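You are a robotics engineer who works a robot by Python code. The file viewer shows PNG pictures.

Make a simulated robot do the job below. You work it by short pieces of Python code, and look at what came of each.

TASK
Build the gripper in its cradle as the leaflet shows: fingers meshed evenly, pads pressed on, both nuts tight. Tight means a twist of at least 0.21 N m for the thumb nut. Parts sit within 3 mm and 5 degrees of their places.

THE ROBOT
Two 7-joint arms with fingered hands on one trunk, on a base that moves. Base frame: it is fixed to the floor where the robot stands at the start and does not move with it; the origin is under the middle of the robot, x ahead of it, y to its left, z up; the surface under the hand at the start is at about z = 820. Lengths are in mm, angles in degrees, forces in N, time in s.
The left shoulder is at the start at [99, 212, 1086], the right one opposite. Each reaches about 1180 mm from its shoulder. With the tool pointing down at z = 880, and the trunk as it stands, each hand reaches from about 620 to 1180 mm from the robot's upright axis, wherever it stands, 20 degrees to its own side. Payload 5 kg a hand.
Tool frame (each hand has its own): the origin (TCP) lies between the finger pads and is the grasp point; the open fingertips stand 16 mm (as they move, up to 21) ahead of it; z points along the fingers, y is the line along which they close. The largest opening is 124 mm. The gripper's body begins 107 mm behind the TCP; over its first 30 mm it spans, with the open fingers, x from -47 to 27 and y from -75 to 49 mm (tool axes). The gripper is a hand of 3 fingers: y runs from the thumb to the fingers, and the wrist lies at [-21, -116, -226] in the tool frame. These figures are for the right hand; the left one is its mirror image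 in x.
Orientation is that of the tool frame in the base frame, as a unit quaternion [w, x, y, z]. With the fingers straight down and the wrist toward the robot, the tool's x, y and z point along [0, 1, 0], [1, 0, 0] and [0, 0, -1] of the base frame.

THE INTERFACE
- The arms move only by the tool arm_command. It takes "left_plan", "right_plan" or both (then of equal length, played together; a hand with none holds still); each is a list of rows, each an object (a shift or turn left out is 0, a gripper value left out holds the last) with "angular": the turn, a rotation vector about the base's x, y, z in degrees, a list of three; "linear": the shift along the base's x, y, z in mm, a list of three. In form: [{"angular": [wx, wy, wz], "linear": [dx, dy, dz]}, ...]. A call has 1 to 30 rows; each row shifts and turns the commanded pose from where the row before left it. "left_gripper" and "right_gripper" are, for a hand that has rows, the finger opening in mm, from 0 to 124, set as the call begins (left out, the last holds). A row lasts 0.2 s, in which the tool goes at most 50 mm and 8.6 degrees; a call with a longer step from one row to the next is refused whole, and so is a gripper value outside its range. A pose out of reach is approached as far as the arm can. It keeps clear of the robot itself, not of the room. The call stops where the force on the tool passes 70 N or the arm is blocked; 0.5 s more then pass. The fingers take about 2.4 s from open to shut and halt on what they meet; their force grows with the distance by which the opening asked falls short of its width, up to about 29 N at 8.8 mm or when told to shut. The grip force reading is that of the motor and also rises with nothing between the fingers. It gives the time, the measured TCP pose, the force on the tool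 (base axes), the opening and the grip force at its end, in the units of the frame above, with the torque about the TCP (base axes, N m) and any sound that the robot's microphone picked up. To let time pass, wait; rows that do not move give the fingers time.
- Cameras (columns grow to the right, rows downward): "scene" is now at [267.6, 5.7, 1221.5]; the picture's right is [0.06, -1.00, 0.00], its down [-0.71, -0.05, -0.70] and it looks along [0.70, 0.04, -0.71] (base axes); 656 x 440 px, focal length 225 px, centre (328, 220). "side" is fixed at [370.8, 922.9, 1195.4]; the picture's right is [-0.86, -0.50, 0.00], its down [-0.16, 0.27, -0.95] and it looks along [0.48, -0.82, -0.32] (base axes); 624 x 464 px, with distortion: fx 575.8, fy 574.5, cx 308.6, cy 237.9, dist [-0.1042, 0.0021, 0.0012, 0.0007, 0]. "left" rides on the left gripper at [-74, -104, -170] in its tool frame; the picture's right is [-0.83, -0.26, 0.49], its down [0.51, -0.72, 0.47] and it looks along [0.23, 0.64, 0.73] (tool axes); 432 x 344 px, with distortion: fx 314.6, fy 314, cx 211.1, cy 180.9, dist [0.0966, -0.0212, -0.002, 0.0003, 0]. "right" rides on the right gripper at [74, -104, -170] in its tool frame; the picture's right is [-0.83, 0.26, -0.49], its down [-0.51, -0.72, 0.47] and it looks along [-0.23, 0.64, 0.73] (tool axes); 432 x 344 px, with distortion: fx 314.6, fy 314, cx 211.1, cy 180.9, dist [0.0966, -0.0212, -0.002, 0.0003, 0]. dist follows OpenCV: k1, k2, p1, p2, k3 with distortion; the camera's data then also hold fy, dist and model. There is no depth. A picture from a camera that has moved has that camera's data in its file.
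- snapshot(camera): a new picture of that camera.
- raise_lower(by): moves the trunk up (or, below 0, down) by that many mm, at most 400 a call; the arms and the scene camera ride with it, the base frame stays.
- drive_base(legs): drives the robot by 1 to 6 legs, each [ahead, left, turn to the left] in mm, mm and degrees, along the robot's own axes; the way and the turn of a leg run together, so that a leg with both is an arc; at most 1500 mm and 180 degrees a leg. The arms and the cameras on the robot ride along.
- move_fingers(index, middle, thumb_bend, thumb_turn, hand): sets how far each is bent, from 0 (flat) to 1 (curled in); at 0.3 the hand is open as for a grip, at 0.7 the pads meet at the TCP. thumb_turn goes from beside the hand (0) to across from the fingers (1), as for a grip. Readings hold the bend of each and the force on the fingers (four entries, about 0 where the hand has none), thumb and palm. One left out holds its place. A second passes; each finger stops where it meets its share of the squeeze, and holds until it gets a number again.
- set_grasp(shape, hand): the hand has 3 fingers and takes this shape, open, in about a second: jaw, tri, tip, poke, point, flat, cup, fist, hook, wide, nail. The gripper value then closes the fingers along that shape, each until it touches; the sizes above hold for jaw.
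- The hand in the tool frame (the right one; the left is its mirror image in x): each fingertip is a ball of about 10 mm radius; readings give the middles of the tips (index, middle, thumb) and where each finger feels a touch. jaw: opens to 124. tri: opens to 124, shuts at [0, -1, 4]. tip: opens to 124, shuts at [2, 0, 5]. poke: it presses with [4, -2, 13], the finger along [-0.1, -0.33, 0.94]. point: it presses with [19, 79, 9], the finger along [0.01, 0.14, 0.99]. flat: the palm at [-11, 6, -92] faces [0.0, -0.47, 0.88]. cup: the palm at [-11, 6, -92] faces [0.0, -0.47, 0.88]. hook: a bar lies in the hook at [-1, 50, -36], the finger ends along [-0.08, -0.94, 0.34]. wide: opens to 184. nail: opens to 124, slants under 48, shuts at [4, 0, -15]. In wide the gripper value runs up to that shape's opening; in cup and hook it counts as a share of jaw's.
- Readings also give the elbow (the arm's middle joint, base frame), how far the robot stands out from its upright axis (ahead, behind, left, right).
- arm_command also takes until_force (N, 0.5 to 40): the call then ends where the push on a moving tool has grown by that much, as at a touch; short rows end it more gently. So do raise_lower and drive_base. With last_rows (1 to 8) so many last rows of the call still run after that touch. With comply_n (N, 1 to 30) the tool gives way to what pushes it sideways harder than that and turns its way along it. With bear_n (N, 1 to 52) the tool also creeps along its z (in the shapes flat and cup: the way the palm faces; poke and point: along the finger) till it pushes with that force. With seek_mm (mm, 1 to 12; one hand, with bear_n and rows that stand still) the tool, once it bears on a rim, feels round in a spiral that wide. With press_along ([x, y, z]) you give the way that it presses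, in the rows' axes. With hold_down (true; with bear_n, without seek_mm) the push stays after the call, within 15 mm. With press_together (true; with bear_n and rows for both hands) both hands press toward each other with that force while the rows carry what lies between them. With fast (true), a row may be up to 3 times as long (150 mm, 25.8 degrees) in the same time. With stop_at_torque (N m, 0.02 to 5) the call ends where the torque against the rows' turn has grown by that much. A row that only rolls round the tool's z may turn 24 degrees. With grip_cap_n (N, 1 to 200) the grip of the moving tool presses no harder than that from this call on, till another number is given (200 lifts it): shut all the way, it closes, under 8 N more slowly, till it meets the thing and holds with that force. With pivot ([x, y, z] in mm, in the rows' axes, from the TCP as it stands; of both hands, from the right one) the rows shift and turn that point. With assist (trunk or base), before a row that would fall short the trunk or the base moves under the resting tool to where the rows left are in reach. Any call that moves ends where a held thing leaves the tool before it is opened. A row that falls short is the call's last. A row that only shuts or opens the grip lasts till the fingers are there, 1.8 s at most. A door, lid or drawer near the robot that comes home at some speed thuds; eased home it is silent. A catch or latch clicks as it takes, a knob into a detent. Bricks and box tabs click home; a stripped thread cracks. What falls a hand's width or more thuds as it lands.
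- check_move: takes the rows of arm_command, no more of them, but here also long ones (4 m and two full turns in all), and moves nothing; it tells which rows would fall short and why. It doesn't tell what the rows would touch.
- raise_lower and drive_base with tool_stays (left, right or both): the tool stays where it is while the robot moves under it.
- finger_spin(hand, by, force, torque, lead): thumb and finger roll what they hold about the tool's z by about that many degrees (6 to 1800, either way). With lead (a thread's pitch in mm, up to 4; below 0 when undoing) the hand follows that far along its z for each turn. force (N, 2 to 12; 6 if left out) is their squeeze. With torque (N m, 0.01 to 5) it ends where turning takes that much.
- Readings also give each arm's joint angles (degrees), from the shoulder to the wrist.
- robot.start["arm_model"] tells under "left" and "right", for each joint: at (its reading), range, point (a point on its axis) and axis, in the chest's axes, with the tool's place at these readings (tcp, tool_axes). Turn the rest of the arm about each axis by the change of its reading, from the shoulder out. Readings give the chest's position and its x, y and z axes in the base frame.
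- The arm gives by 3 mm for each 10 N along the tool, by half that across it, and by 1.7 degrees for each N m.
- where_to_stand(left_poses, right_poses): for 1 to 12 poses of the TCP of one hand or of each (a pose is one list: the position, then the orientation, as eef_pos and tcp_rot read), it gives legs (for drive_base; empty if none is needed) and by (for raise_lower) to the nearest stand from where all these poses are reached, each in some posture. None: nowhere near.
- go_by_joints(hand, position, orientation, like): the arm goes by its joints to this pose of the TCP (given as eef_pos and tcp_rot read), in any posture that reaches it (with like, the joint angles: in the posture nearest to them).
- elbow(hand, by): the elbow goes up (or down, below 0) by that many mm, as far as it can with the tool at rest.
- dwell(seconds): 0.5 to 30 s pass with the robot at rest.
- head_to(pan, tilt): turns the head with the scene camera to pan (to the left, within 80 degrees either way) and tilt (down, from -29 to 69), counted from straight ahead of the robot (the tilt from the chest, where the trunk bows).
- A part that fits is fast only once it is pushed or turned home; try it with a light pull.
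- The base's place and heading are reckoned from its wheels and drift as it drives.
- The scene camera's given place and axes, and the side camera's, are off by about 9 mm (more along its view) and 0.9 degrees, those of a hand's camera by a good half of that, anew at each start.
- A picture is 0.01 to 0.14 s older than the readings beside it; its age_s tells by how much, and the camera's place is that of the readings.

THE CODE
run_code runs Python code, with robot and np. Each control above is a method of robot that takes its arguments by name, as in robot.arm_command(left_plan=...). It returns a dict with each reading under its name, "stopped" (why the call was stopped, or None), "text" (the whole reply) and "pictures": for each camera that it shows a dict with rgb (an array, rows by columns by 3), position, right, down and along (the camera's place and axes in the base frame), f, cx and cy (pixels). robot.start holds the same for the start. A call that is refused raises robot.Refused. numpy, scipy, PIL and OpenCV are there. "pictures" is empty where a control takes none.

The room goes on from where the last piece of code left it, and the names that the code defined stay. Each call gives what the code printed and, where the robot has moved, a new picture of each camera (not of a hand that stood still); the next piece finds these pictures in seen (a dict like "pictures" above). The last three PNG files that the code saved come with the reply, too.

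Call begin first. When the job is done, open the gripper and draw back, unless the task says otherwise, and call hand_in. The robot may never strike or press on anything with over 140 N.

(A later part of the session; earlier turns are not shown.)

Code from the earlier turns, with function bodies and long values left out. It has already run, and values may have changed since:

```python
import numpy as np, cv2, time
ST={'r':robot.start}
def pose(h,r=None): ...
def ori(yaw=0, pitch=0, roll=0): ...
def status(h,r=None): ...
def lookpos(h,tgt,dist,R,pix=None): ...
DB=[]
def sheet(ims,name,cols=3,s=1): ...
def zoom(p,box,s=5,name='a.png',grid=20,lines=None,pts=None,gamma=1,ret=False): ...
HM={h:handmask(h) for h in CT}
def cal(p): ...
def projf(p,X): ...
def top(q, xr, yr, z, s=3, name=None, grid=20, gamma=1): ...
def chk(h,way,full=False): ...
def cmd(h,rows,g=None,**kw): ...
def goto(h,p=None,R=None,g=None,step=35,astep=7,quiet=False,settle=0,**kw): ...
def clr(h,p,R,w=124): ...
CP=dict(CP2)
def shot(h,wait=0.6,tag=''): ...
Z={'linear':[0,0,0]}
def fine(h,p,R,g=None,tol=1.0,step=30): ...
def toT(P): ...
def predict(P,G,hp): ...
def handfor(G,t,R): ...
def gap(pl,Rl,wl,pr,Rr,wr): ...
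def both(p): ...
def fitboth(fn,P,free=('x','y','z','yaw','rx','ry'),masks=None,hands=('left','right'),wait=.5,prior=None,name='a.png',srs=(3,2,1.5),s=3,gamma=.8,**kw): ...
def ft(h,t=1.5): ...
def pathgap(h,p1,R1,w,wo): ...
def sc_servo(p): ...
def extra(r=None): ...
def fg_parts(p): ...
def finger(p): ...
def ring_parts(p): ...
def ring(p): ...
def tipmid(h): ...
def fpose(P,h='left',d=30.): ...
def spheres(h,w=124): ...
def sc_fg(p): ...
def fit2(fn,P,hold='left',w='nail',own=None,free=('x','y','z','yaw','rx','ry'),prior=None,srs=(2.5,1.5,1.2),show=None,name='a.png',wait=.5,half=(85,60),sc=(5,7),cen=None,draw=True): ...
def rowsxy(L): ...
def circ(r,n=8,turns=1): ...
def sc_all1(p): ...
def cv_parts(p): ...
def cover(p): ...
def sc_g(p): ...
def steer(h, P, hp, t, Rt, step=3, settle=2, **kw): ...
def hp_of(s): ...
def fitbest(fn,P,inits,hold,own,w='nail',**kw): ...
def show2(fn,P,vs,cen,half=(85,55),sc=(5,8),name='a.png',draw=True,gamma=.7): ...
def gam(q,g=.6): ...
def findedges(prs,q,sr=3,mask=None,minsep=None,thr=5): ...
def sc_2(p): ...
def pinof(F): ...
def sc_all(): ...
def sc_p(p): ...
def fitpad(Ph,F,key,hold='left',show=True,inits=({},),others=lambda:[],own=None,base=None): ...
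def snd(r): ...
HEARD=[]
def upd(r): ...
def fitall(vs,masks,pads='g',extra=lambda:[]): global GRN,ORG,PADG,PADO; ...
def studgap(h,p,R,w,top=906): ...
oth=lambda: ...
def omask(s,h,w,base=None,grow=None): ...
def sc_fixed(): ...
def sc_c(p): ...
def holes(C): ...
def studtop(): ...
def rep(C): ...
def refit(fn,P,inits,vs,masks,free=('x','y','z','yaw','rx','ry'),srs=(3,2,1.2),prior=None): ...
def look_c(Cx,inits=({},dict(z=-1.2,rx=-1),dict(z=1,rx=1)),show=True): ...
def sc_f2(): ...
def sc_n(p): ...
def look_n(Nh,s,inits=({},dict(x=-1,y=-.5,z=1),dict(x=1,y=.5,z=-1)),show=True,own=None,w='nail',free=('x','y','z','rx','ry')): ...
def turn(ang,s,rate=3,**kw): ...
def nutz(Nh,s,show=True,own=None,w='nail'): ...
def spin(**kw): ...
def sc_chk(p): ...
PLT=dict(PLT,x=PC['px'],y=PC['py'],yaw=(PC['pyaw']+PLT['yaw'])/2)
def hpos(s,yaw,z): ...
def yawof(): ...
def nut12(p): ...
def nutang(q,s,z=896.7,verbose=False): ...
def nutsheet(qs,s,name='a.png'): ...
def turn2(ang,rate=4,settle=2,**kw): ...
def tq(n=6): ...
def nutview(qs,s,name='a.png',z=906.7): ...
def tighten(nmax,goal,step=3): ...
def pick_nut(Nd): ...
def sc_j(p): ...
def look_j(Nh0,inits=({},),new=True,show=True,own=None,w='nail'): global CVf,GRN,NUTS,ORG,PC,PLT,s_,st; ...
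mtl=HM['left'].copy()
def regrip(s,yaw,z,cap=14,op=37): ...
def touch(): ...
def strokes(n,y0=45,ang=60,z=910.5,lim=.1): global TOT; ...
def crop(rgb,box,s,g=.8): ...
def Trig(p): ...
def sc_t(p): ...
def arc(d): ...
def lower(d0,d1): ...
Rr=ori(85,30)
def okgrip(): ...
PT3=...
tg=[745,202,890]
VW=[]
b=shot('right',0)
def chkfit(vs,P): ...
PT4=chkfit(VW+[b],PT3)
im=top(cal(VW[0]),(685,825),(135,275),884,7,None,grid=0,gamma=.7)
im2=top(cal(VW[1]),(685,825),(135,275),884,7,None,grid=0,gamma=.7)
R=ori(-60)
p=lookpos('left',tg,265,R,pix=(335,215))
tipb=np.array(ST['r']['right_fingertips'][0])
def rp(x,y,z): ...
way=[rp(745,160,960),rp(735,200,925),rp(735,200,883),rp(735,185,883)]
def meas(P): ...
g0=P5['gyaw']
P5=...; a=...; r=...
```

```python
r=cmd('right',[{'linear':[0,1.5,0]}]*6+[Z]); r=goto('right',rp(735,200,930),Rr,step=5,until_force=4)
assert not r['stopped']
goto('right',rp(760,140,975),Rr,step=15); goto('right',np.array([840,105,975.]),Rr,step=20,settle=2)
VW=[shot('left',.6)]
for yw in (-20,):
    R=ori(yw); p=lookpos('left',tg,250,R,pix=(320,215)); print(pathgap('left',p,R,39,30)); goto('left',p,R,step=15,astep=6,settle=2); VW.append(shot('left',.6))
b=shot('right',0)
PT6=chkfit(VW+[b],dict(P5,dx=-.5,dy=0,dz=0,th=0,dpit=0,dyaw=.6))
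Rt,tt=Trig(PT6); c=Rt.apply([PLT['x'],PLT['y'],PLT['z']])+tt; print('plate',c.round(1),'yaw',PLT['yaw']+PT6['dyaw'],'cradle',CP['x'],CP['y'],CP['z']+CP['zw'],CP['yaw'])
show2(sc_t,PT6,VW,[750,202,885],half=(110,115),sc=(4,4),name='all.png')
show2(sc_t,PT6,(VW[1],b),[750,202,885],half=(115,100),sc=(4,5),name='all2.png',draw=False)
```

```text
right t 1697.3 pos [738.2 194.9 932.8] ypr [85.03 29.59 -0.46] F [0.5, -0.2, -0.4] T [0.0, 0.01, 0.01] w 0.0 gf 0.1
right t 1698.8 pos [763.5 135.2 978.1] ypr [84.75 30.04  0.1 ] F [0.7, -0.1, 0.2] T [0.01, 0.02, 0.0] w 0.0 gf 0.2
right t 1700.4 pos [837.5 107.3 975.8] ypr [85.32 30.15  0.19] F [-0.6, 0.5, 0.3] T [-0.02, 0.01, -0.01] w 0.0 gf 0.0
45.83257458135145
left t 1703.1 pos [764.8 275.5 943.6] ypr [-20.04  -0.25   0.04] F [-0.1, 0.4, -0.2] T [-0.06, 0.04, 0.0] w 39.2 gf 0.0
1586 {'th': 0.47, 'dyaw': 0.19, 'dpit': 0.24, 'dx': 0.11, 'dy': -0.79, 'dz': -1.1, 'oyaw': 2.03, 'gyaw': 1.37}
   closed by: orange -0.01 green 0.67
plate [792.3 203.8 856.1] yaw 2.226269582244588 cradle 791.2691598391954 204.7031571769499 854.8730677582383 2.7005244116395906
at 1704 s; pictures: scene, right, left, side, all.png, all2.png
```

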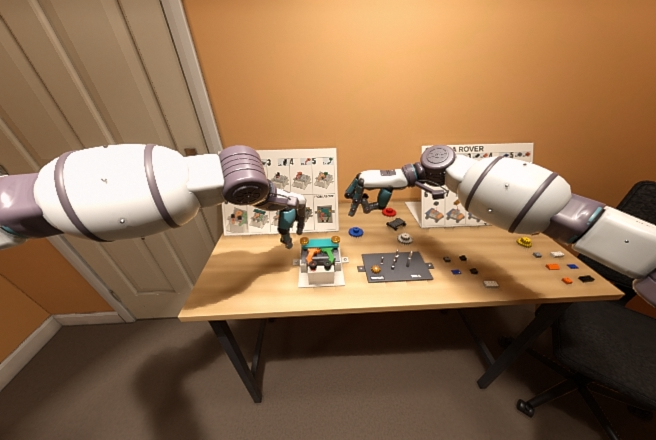

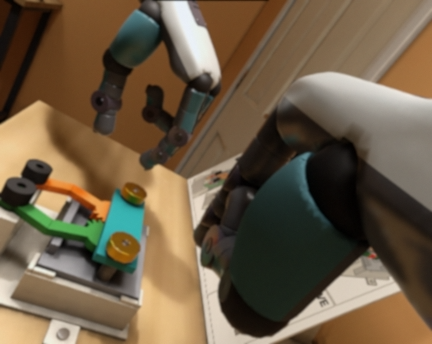

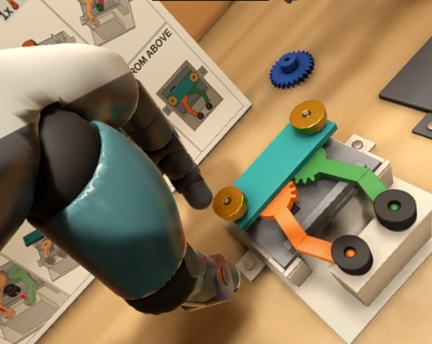

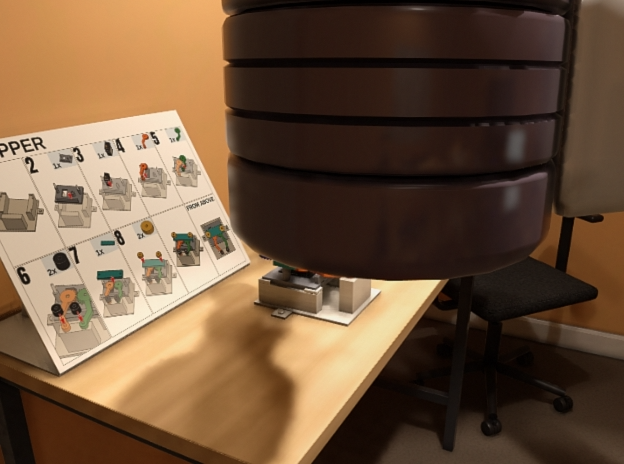

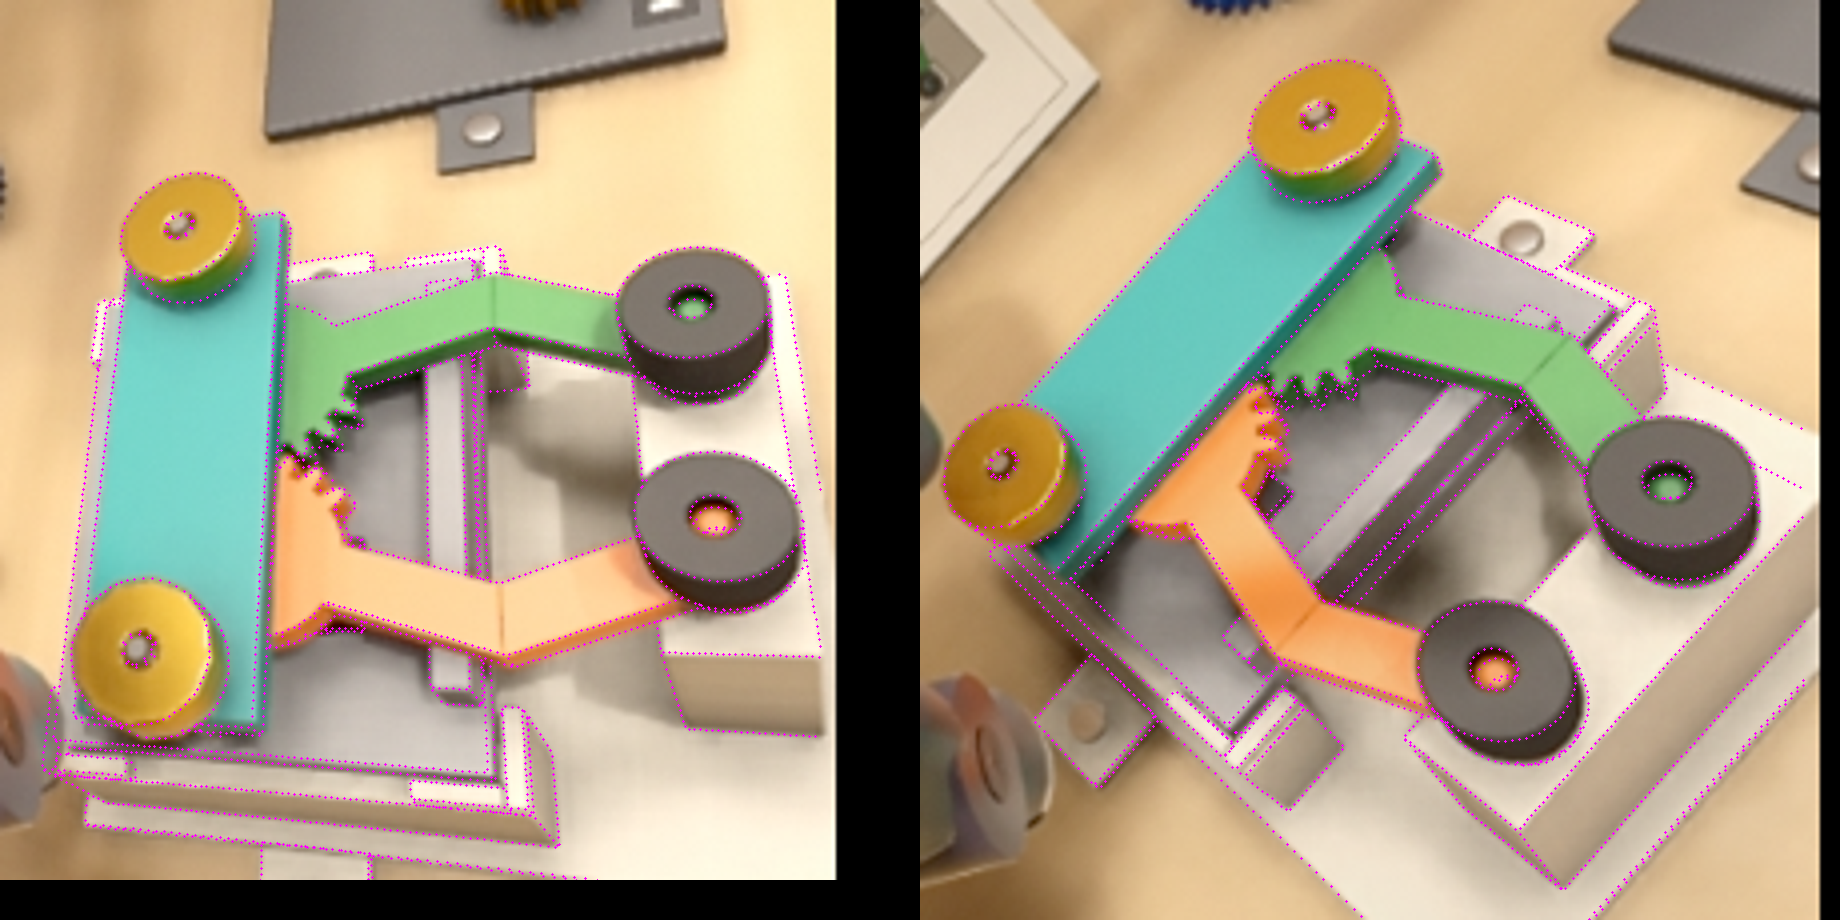

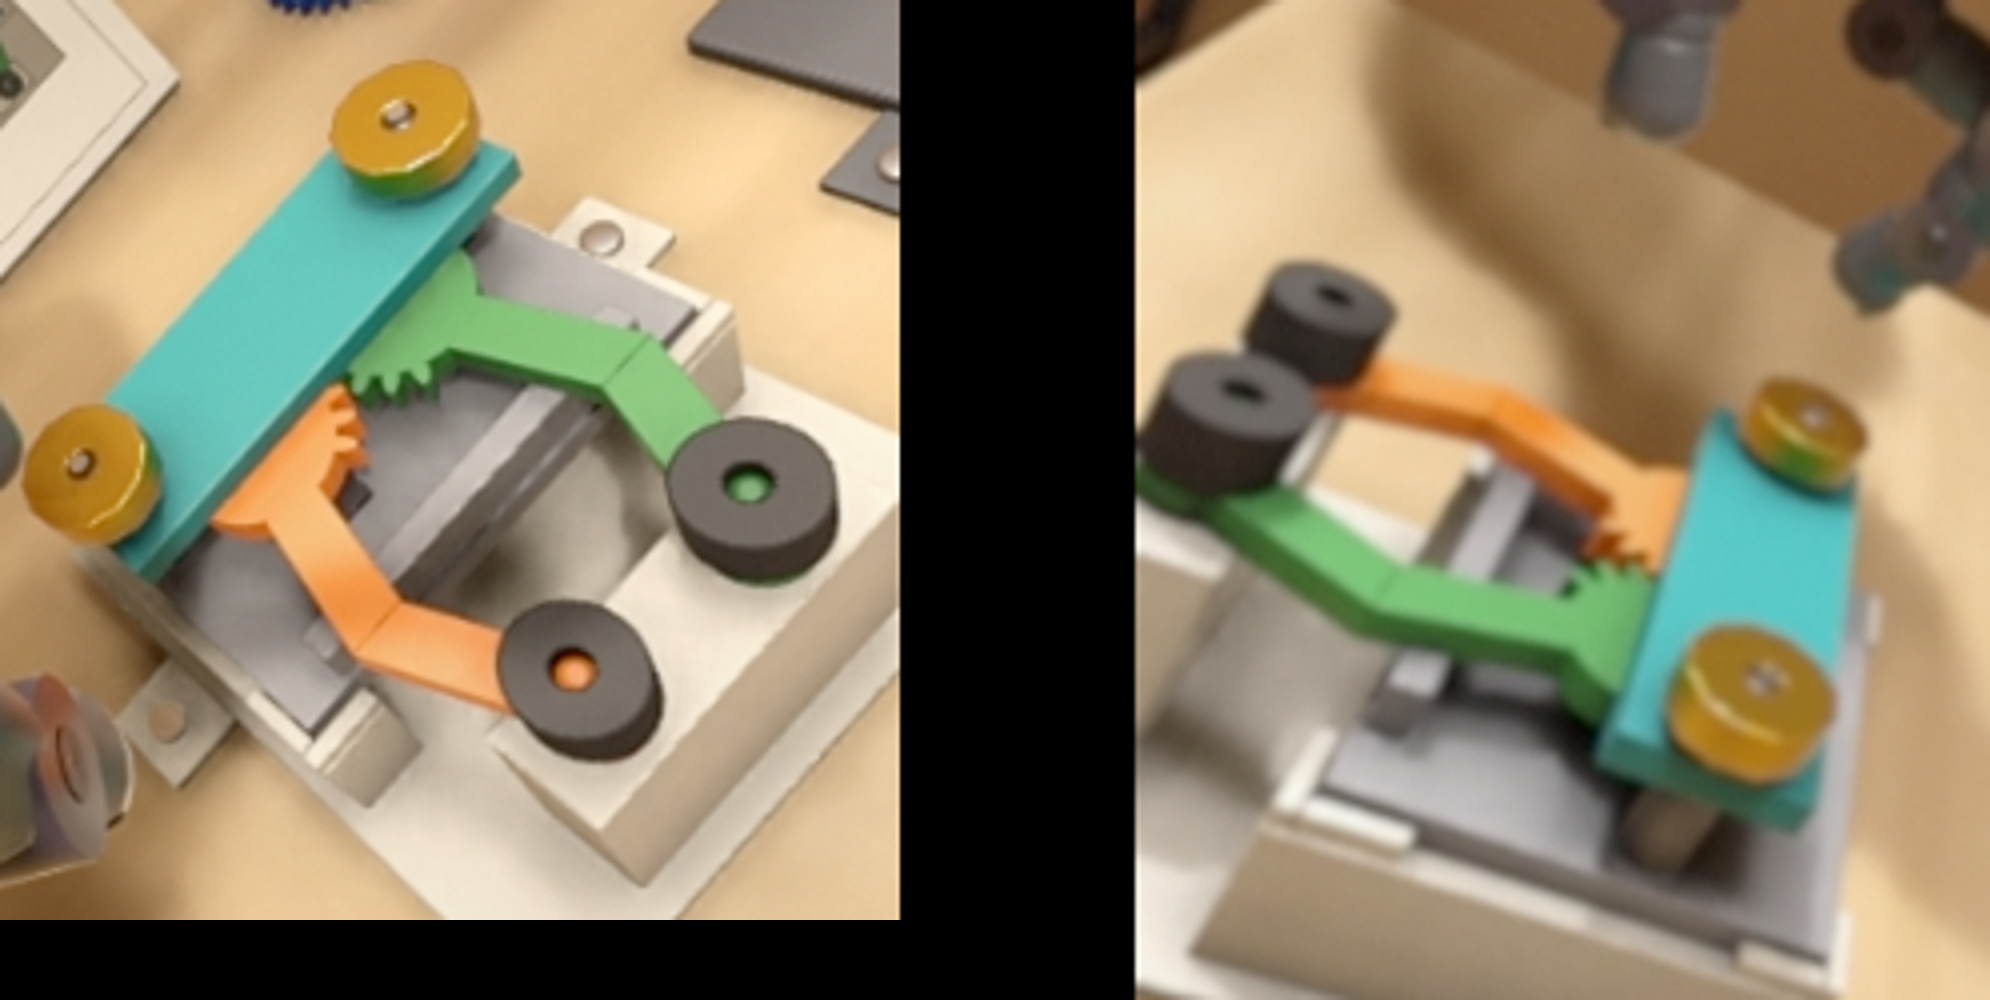

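```python
L=[q for q in DB if q['h']=='left' and q['r']['t']>1000]
print([round(q['r']['t']) for q in L])
def pick(t): return min(L,key=lambda q:abs(q['r']['t']-t))
nutview([pick(1230),pick(1384),pick(1594),pick(1671),pick(1704)],[801.3,158.2],'nut.png',z=906.1)
q=pick(1671); zoom(q,(180,10,370,140),7,'leaf.png',grid=0,gamma=.8)
```

```text
[1012, 1028, 1039, 1050, 1075, 1083, 1089, 1092, 1095, 1098, 1100, 1103, 1106, 1108, 1111, 1114, 1117, 1120, 1123, 1125, 1128, 1131, 1151, 1153, 1159, 1167, 1175, 1176, 1181, 1206, 1217, 1227, 1230, 1295, 1384, 1464, 1466, 1469, 1472, 1475, 1478, 1480, 1483, 1486, 1489, 1492, 1494, 1497, 1500, 1502, 1512, 1515, 1518, 1521, 1524, 1526, 1529, 1532, 1535, 1537, 1540, 1543, 1546, 1548, 1551, 1570, 1573, 1576, 1579, 1582, 1582, 1588, 1594, 1601, 1606, 1612, 1623, 1627, 1631, 1634, 1637, 1640, 1643, 1650, 1653, 1656, 1671, 1673, 1676, 1683, 1688, 1689, 1690, 1692, 1693, 1701, 1704]
at 1704 s; pictures: nut.png, leaf.png
```

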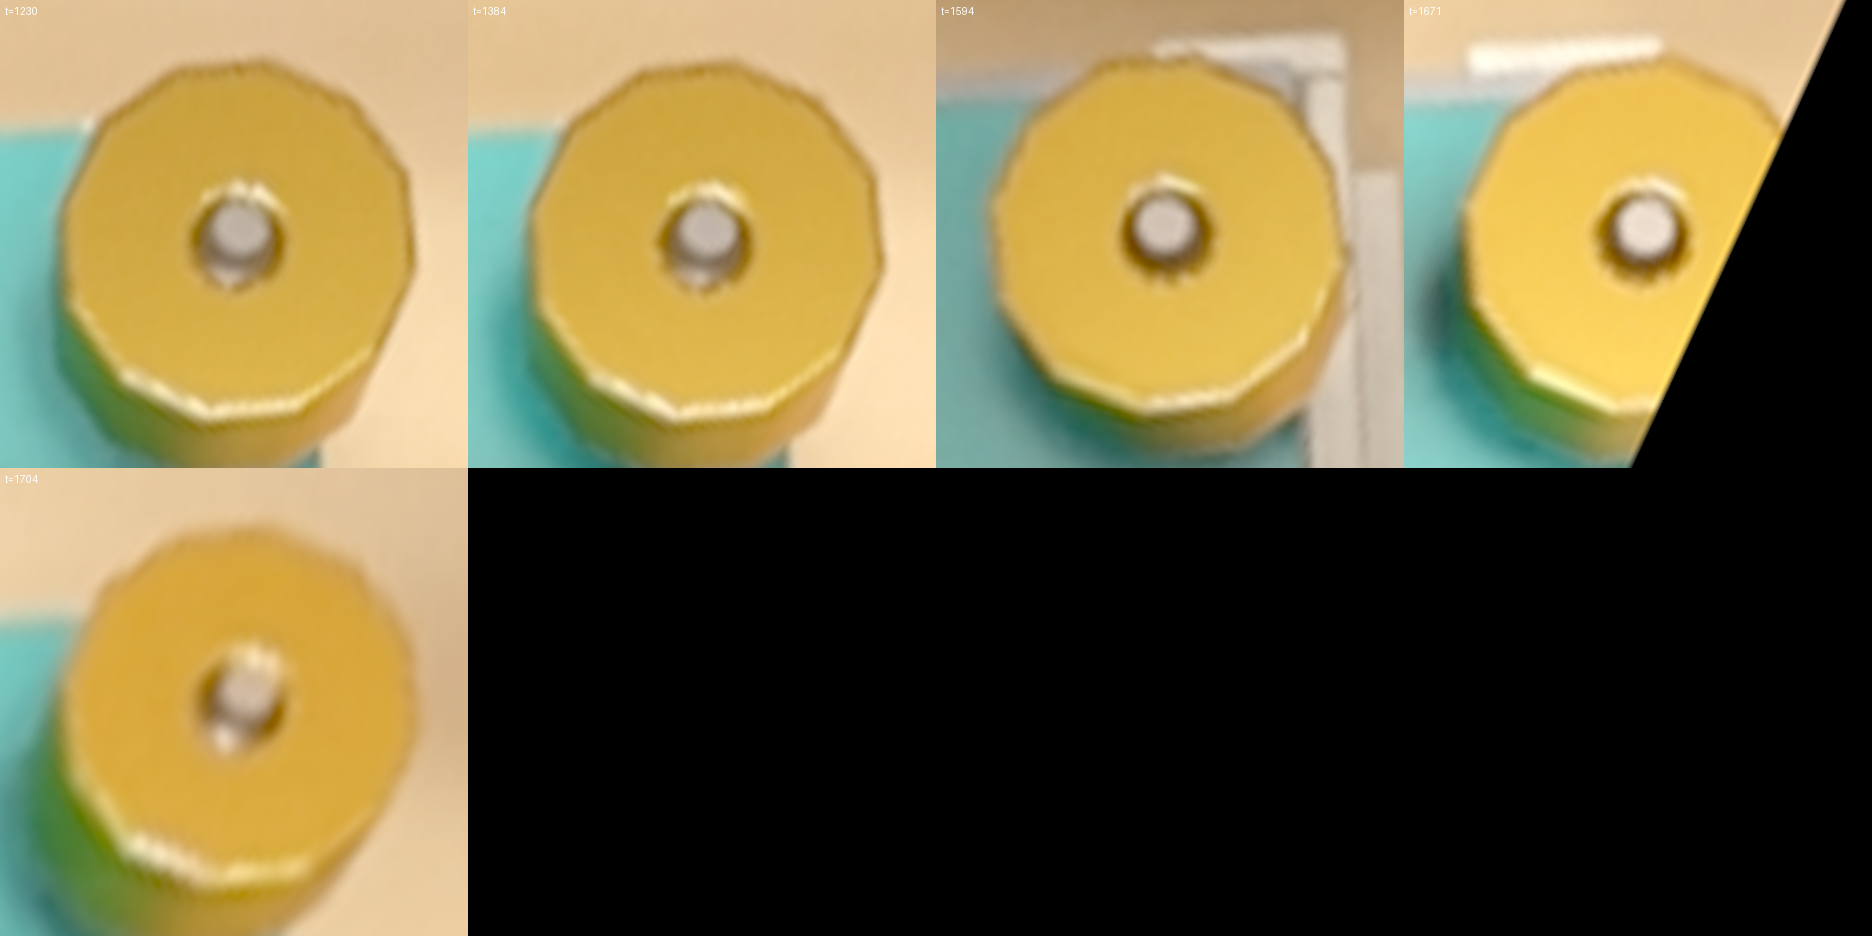

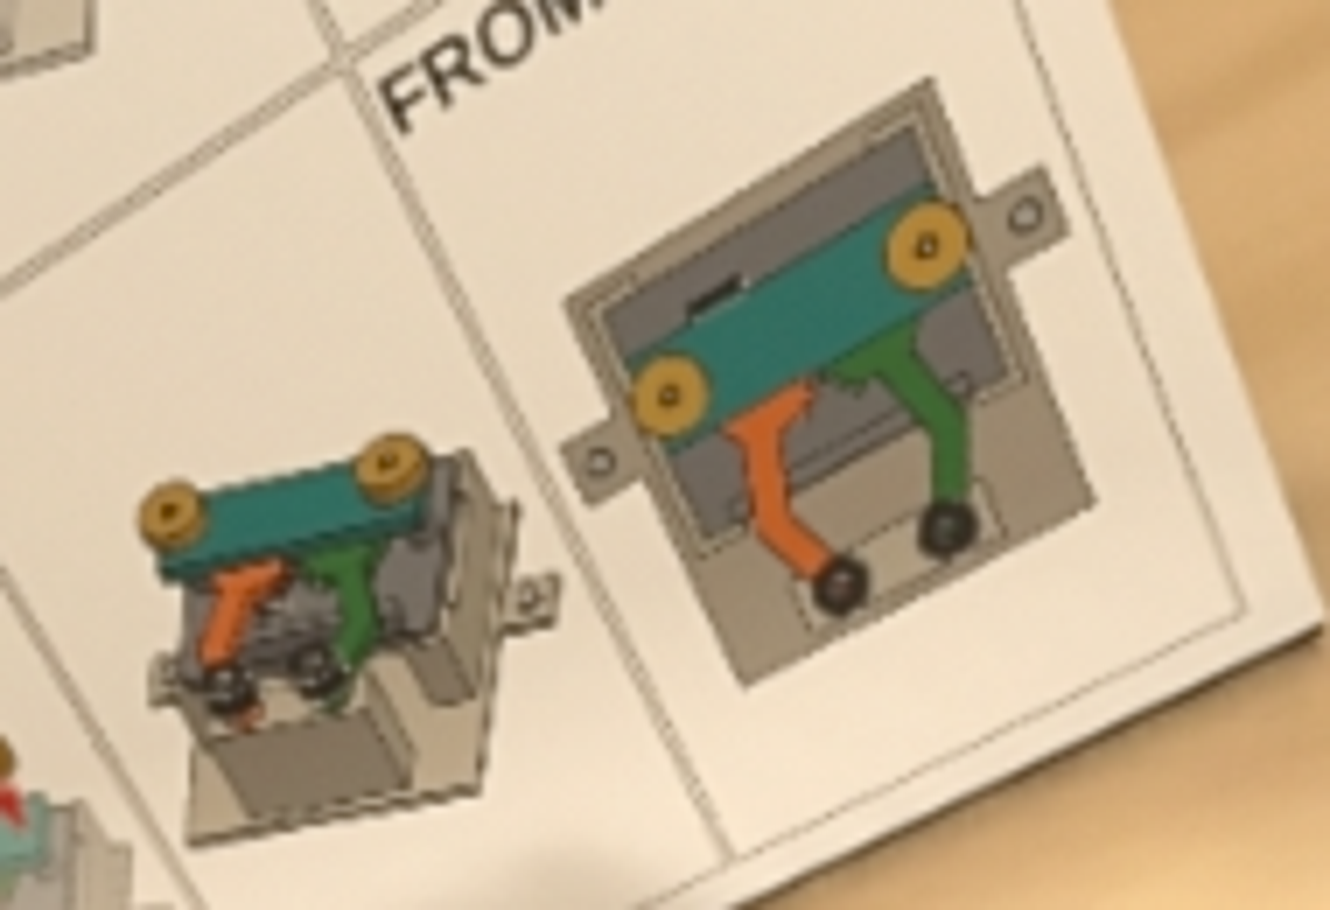

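```python
wl=[(np.array([750,330,985.]),ori(-10)),(np.array([690,450,1000.]),ori(0))]
wr=[(np.array([835,50,1000.]),ori(70,15)),(np.array([790,-10,1005.]),ori(25,4)),(np.array([710,-110,1005.]),ori(0))]
print([clr('left',*w) for w in wl],[clr('right',*w) for w in wr])
chk('left',wl); chk('right',wr)
for w in wl:
    r=goto('left',*w,step=25,astep=5); assert not r['stopped']
for w in wr:
    r=goto('right',*w,step=20,astep=5); assert not r['stopped']
upd(robot.set_grasp(shape='jaw',hand='left')); upd(robot.set_grasp(shape='jaw',hand='right')); upd(robot.dwell(seconds=2))
status('left'); status('right')
sd=robot.snapshot(camera='side')['pictures']['side']; sc=robot.snapshot(camera='scene')['pictures']['scene']
crop(sd['rgb'],(240,210,400,330),9).save('fin_side.png'); crop(sc['rgb'],(200,135,620,320),4).save('fin_scene.png')
crop(robot.start['pictures']['side']['rgb'],(0,100,624,400),3).save('start_side.png'); print(HEARD)
```

```text
[{'leaf': 161, 'leaf2': 500, 'wall': 293, 'zmin': 970}, {'leaf': 216, 'leaf2': 646, 'wall': 348, 'zmin': 985}] [{'leaf': 146, 'leaf2': 242, 'wall': 261, 'zmin': 968}, {'leaf': 194, 'leaf2': 232, 'wall': 273, 'zmin': 986}, {'leaf': 323, 'leaf2': 231, 'wall': 356, 'zmin': 990}]
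left every row is in reach
right every row is in reach
left t 1704.9 pos [750.1 328.8 983.6] ypr [-10.14   0.01  -0.16] F [-0.9, 0.6, -0.8] T [-0.06, 0.0, 0.0] w 39.2 gf 0.0
left t 1706.7 pos [ 689.3  448.1 1002.1] ypr [-0.24  0.24 -0.08] F [0.1, -0.1, 0.6] T [0.02, 0.01, 0.01] w 39.2 gf 0.0
right t 1708.1 pos [833.4  50.3 999.4] ypr [70.3  14.98 -0.32] F [0.8, 0.0, -0.6] T [0.01, 0.0, 0.01] w 0.0 gf 0.0
right t 1710.6 pos [ 792.4   -9.7 1006.1] ypr [24.42  4.36  0.22] F [1.2, -0.8, 0.1] T [-0.01, -0.02, 0.01] w 0.0 gf 0.1
right t 1712.6 pos [ 707.9 -109.9 1003. ] ypr [ 0.49 -0.08 -0.08] F [-0.3, 0.1, 0.0] T [0.04, 0.03, -0.02] w 0.0 gf 0.0
left t 1716.4 pos [ 689.4  447.9 1002.4] ypr [ 0.16  0.08 -0.08] F [0.3, 0.8, 0.4] T [-0.01, -0.01, -0.02] w 118.9 gf 0.0
right t 1716.4 pos [ 707.7 -109.9 1003. ] ypr [ 0.49 -0.24 -0.08] F [0.4, -0.2, 0.5] T [-0.03, -0.01, 0.0] w 117.3 gf 0.0
[(636.2, 'heard: snap')]
at 1717 s; pictures: scene, right, left, side, fin_side.png, fin_scene.png, start_side.png
```

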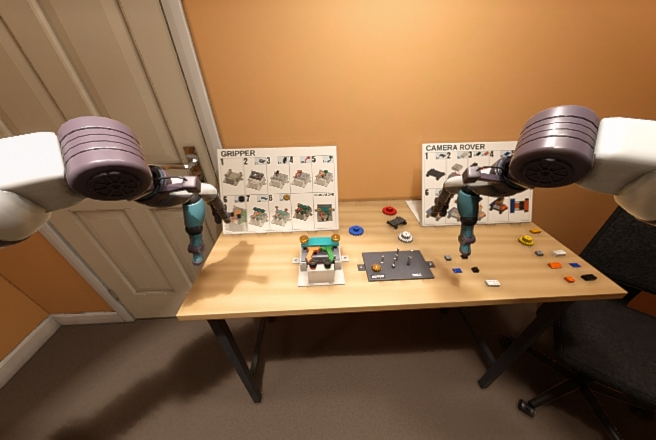

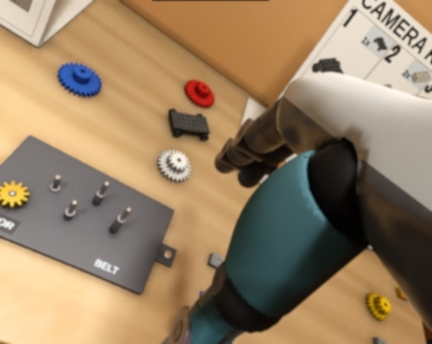

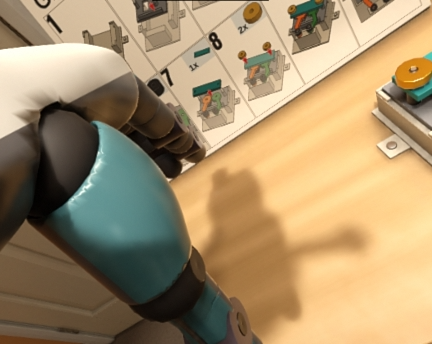

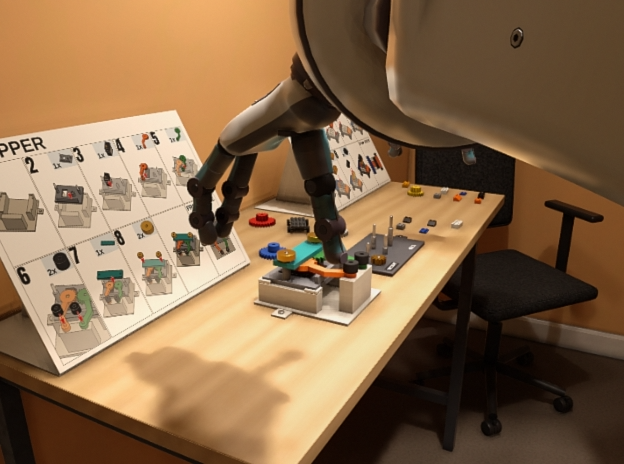

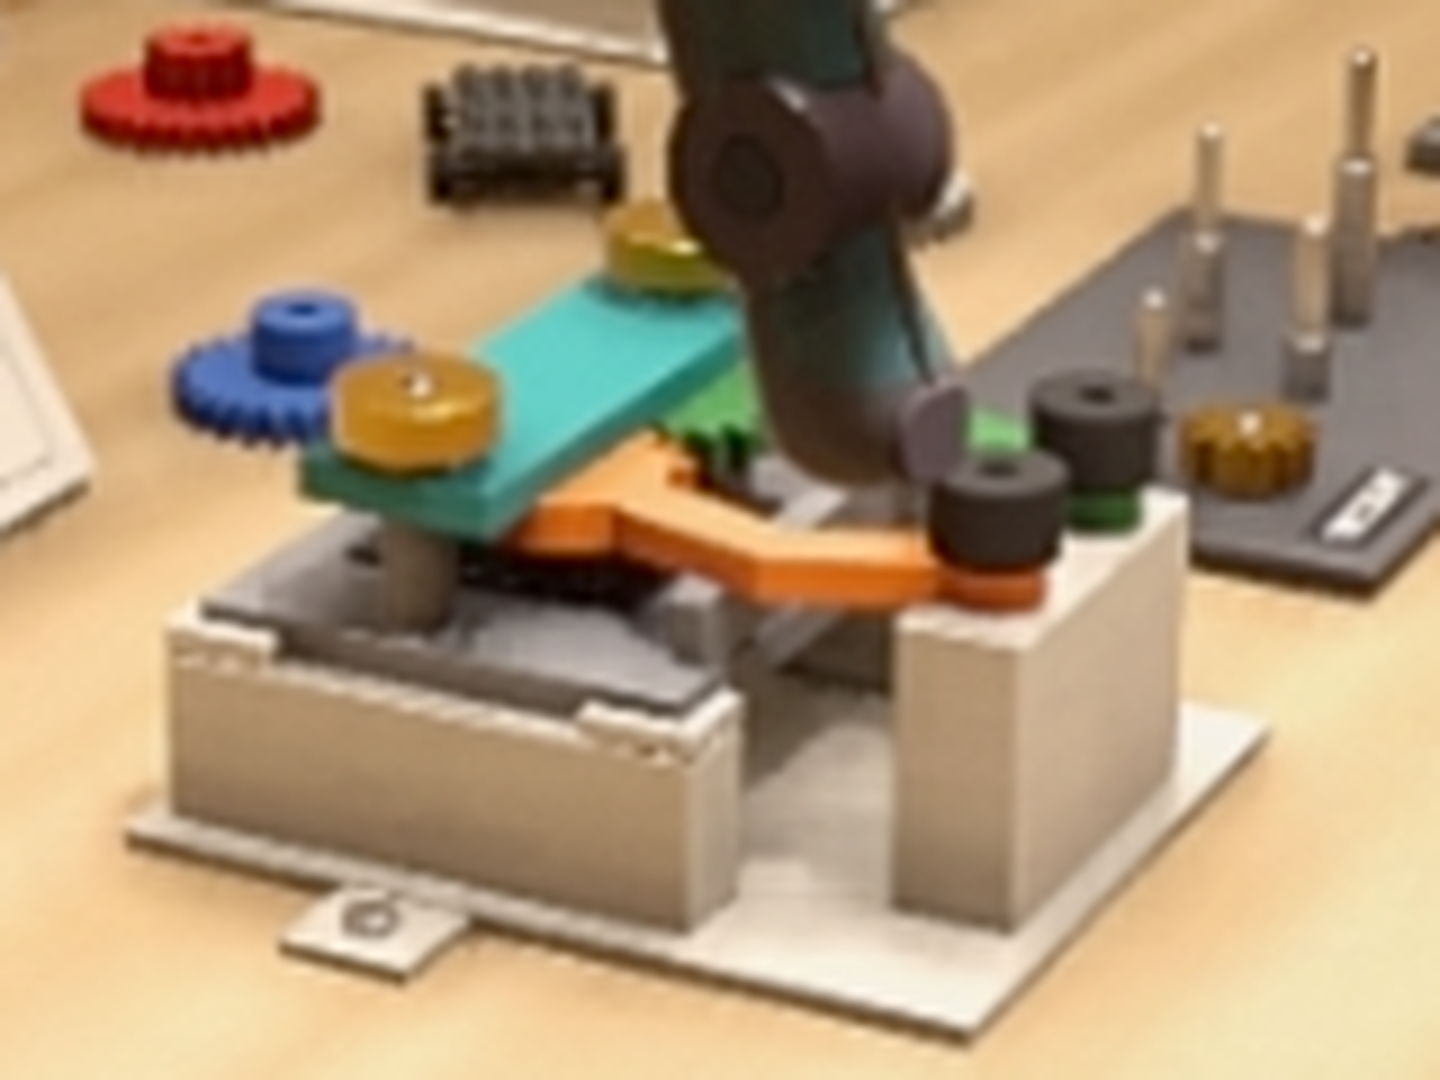

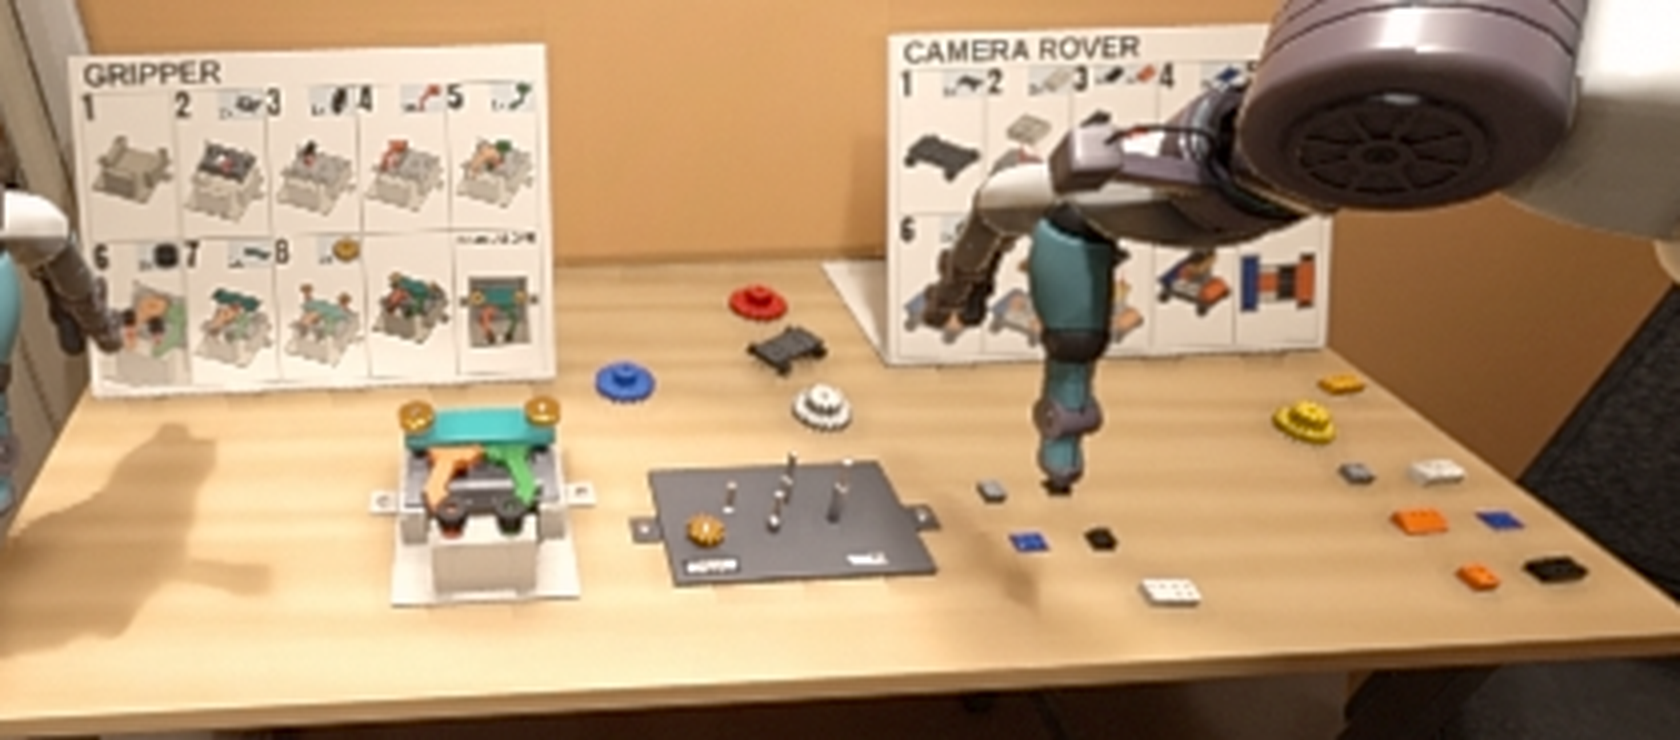

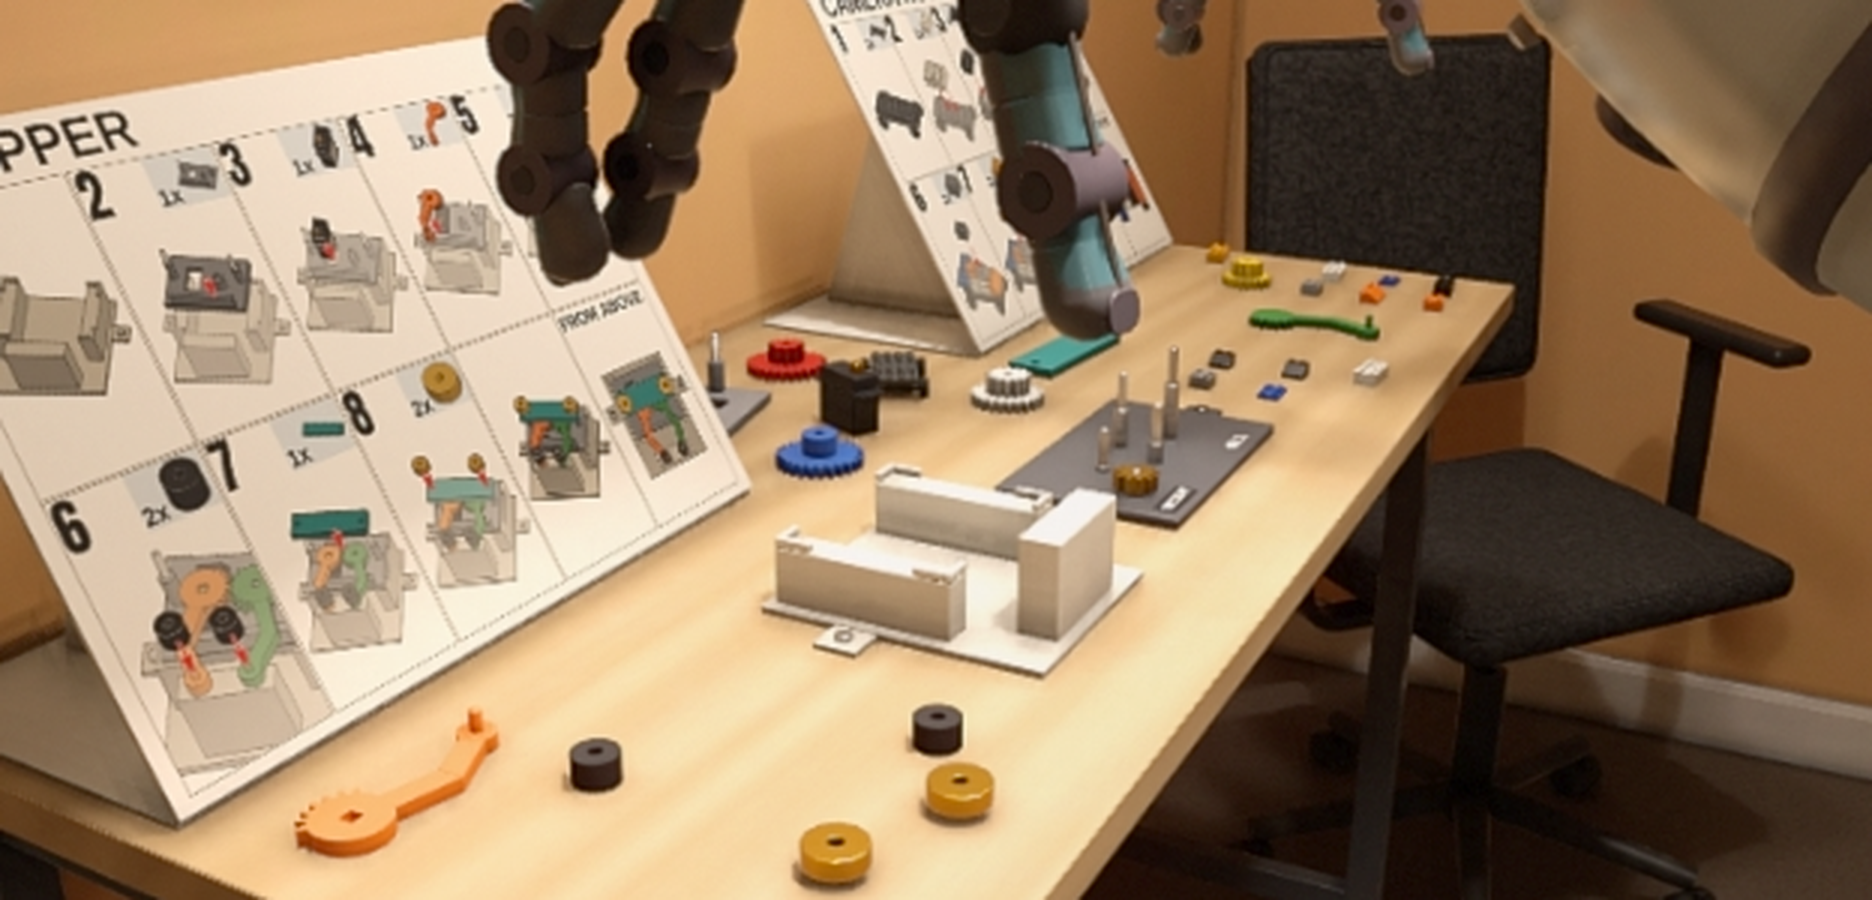

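Request:
hand_in()

```text
Handed in.
```

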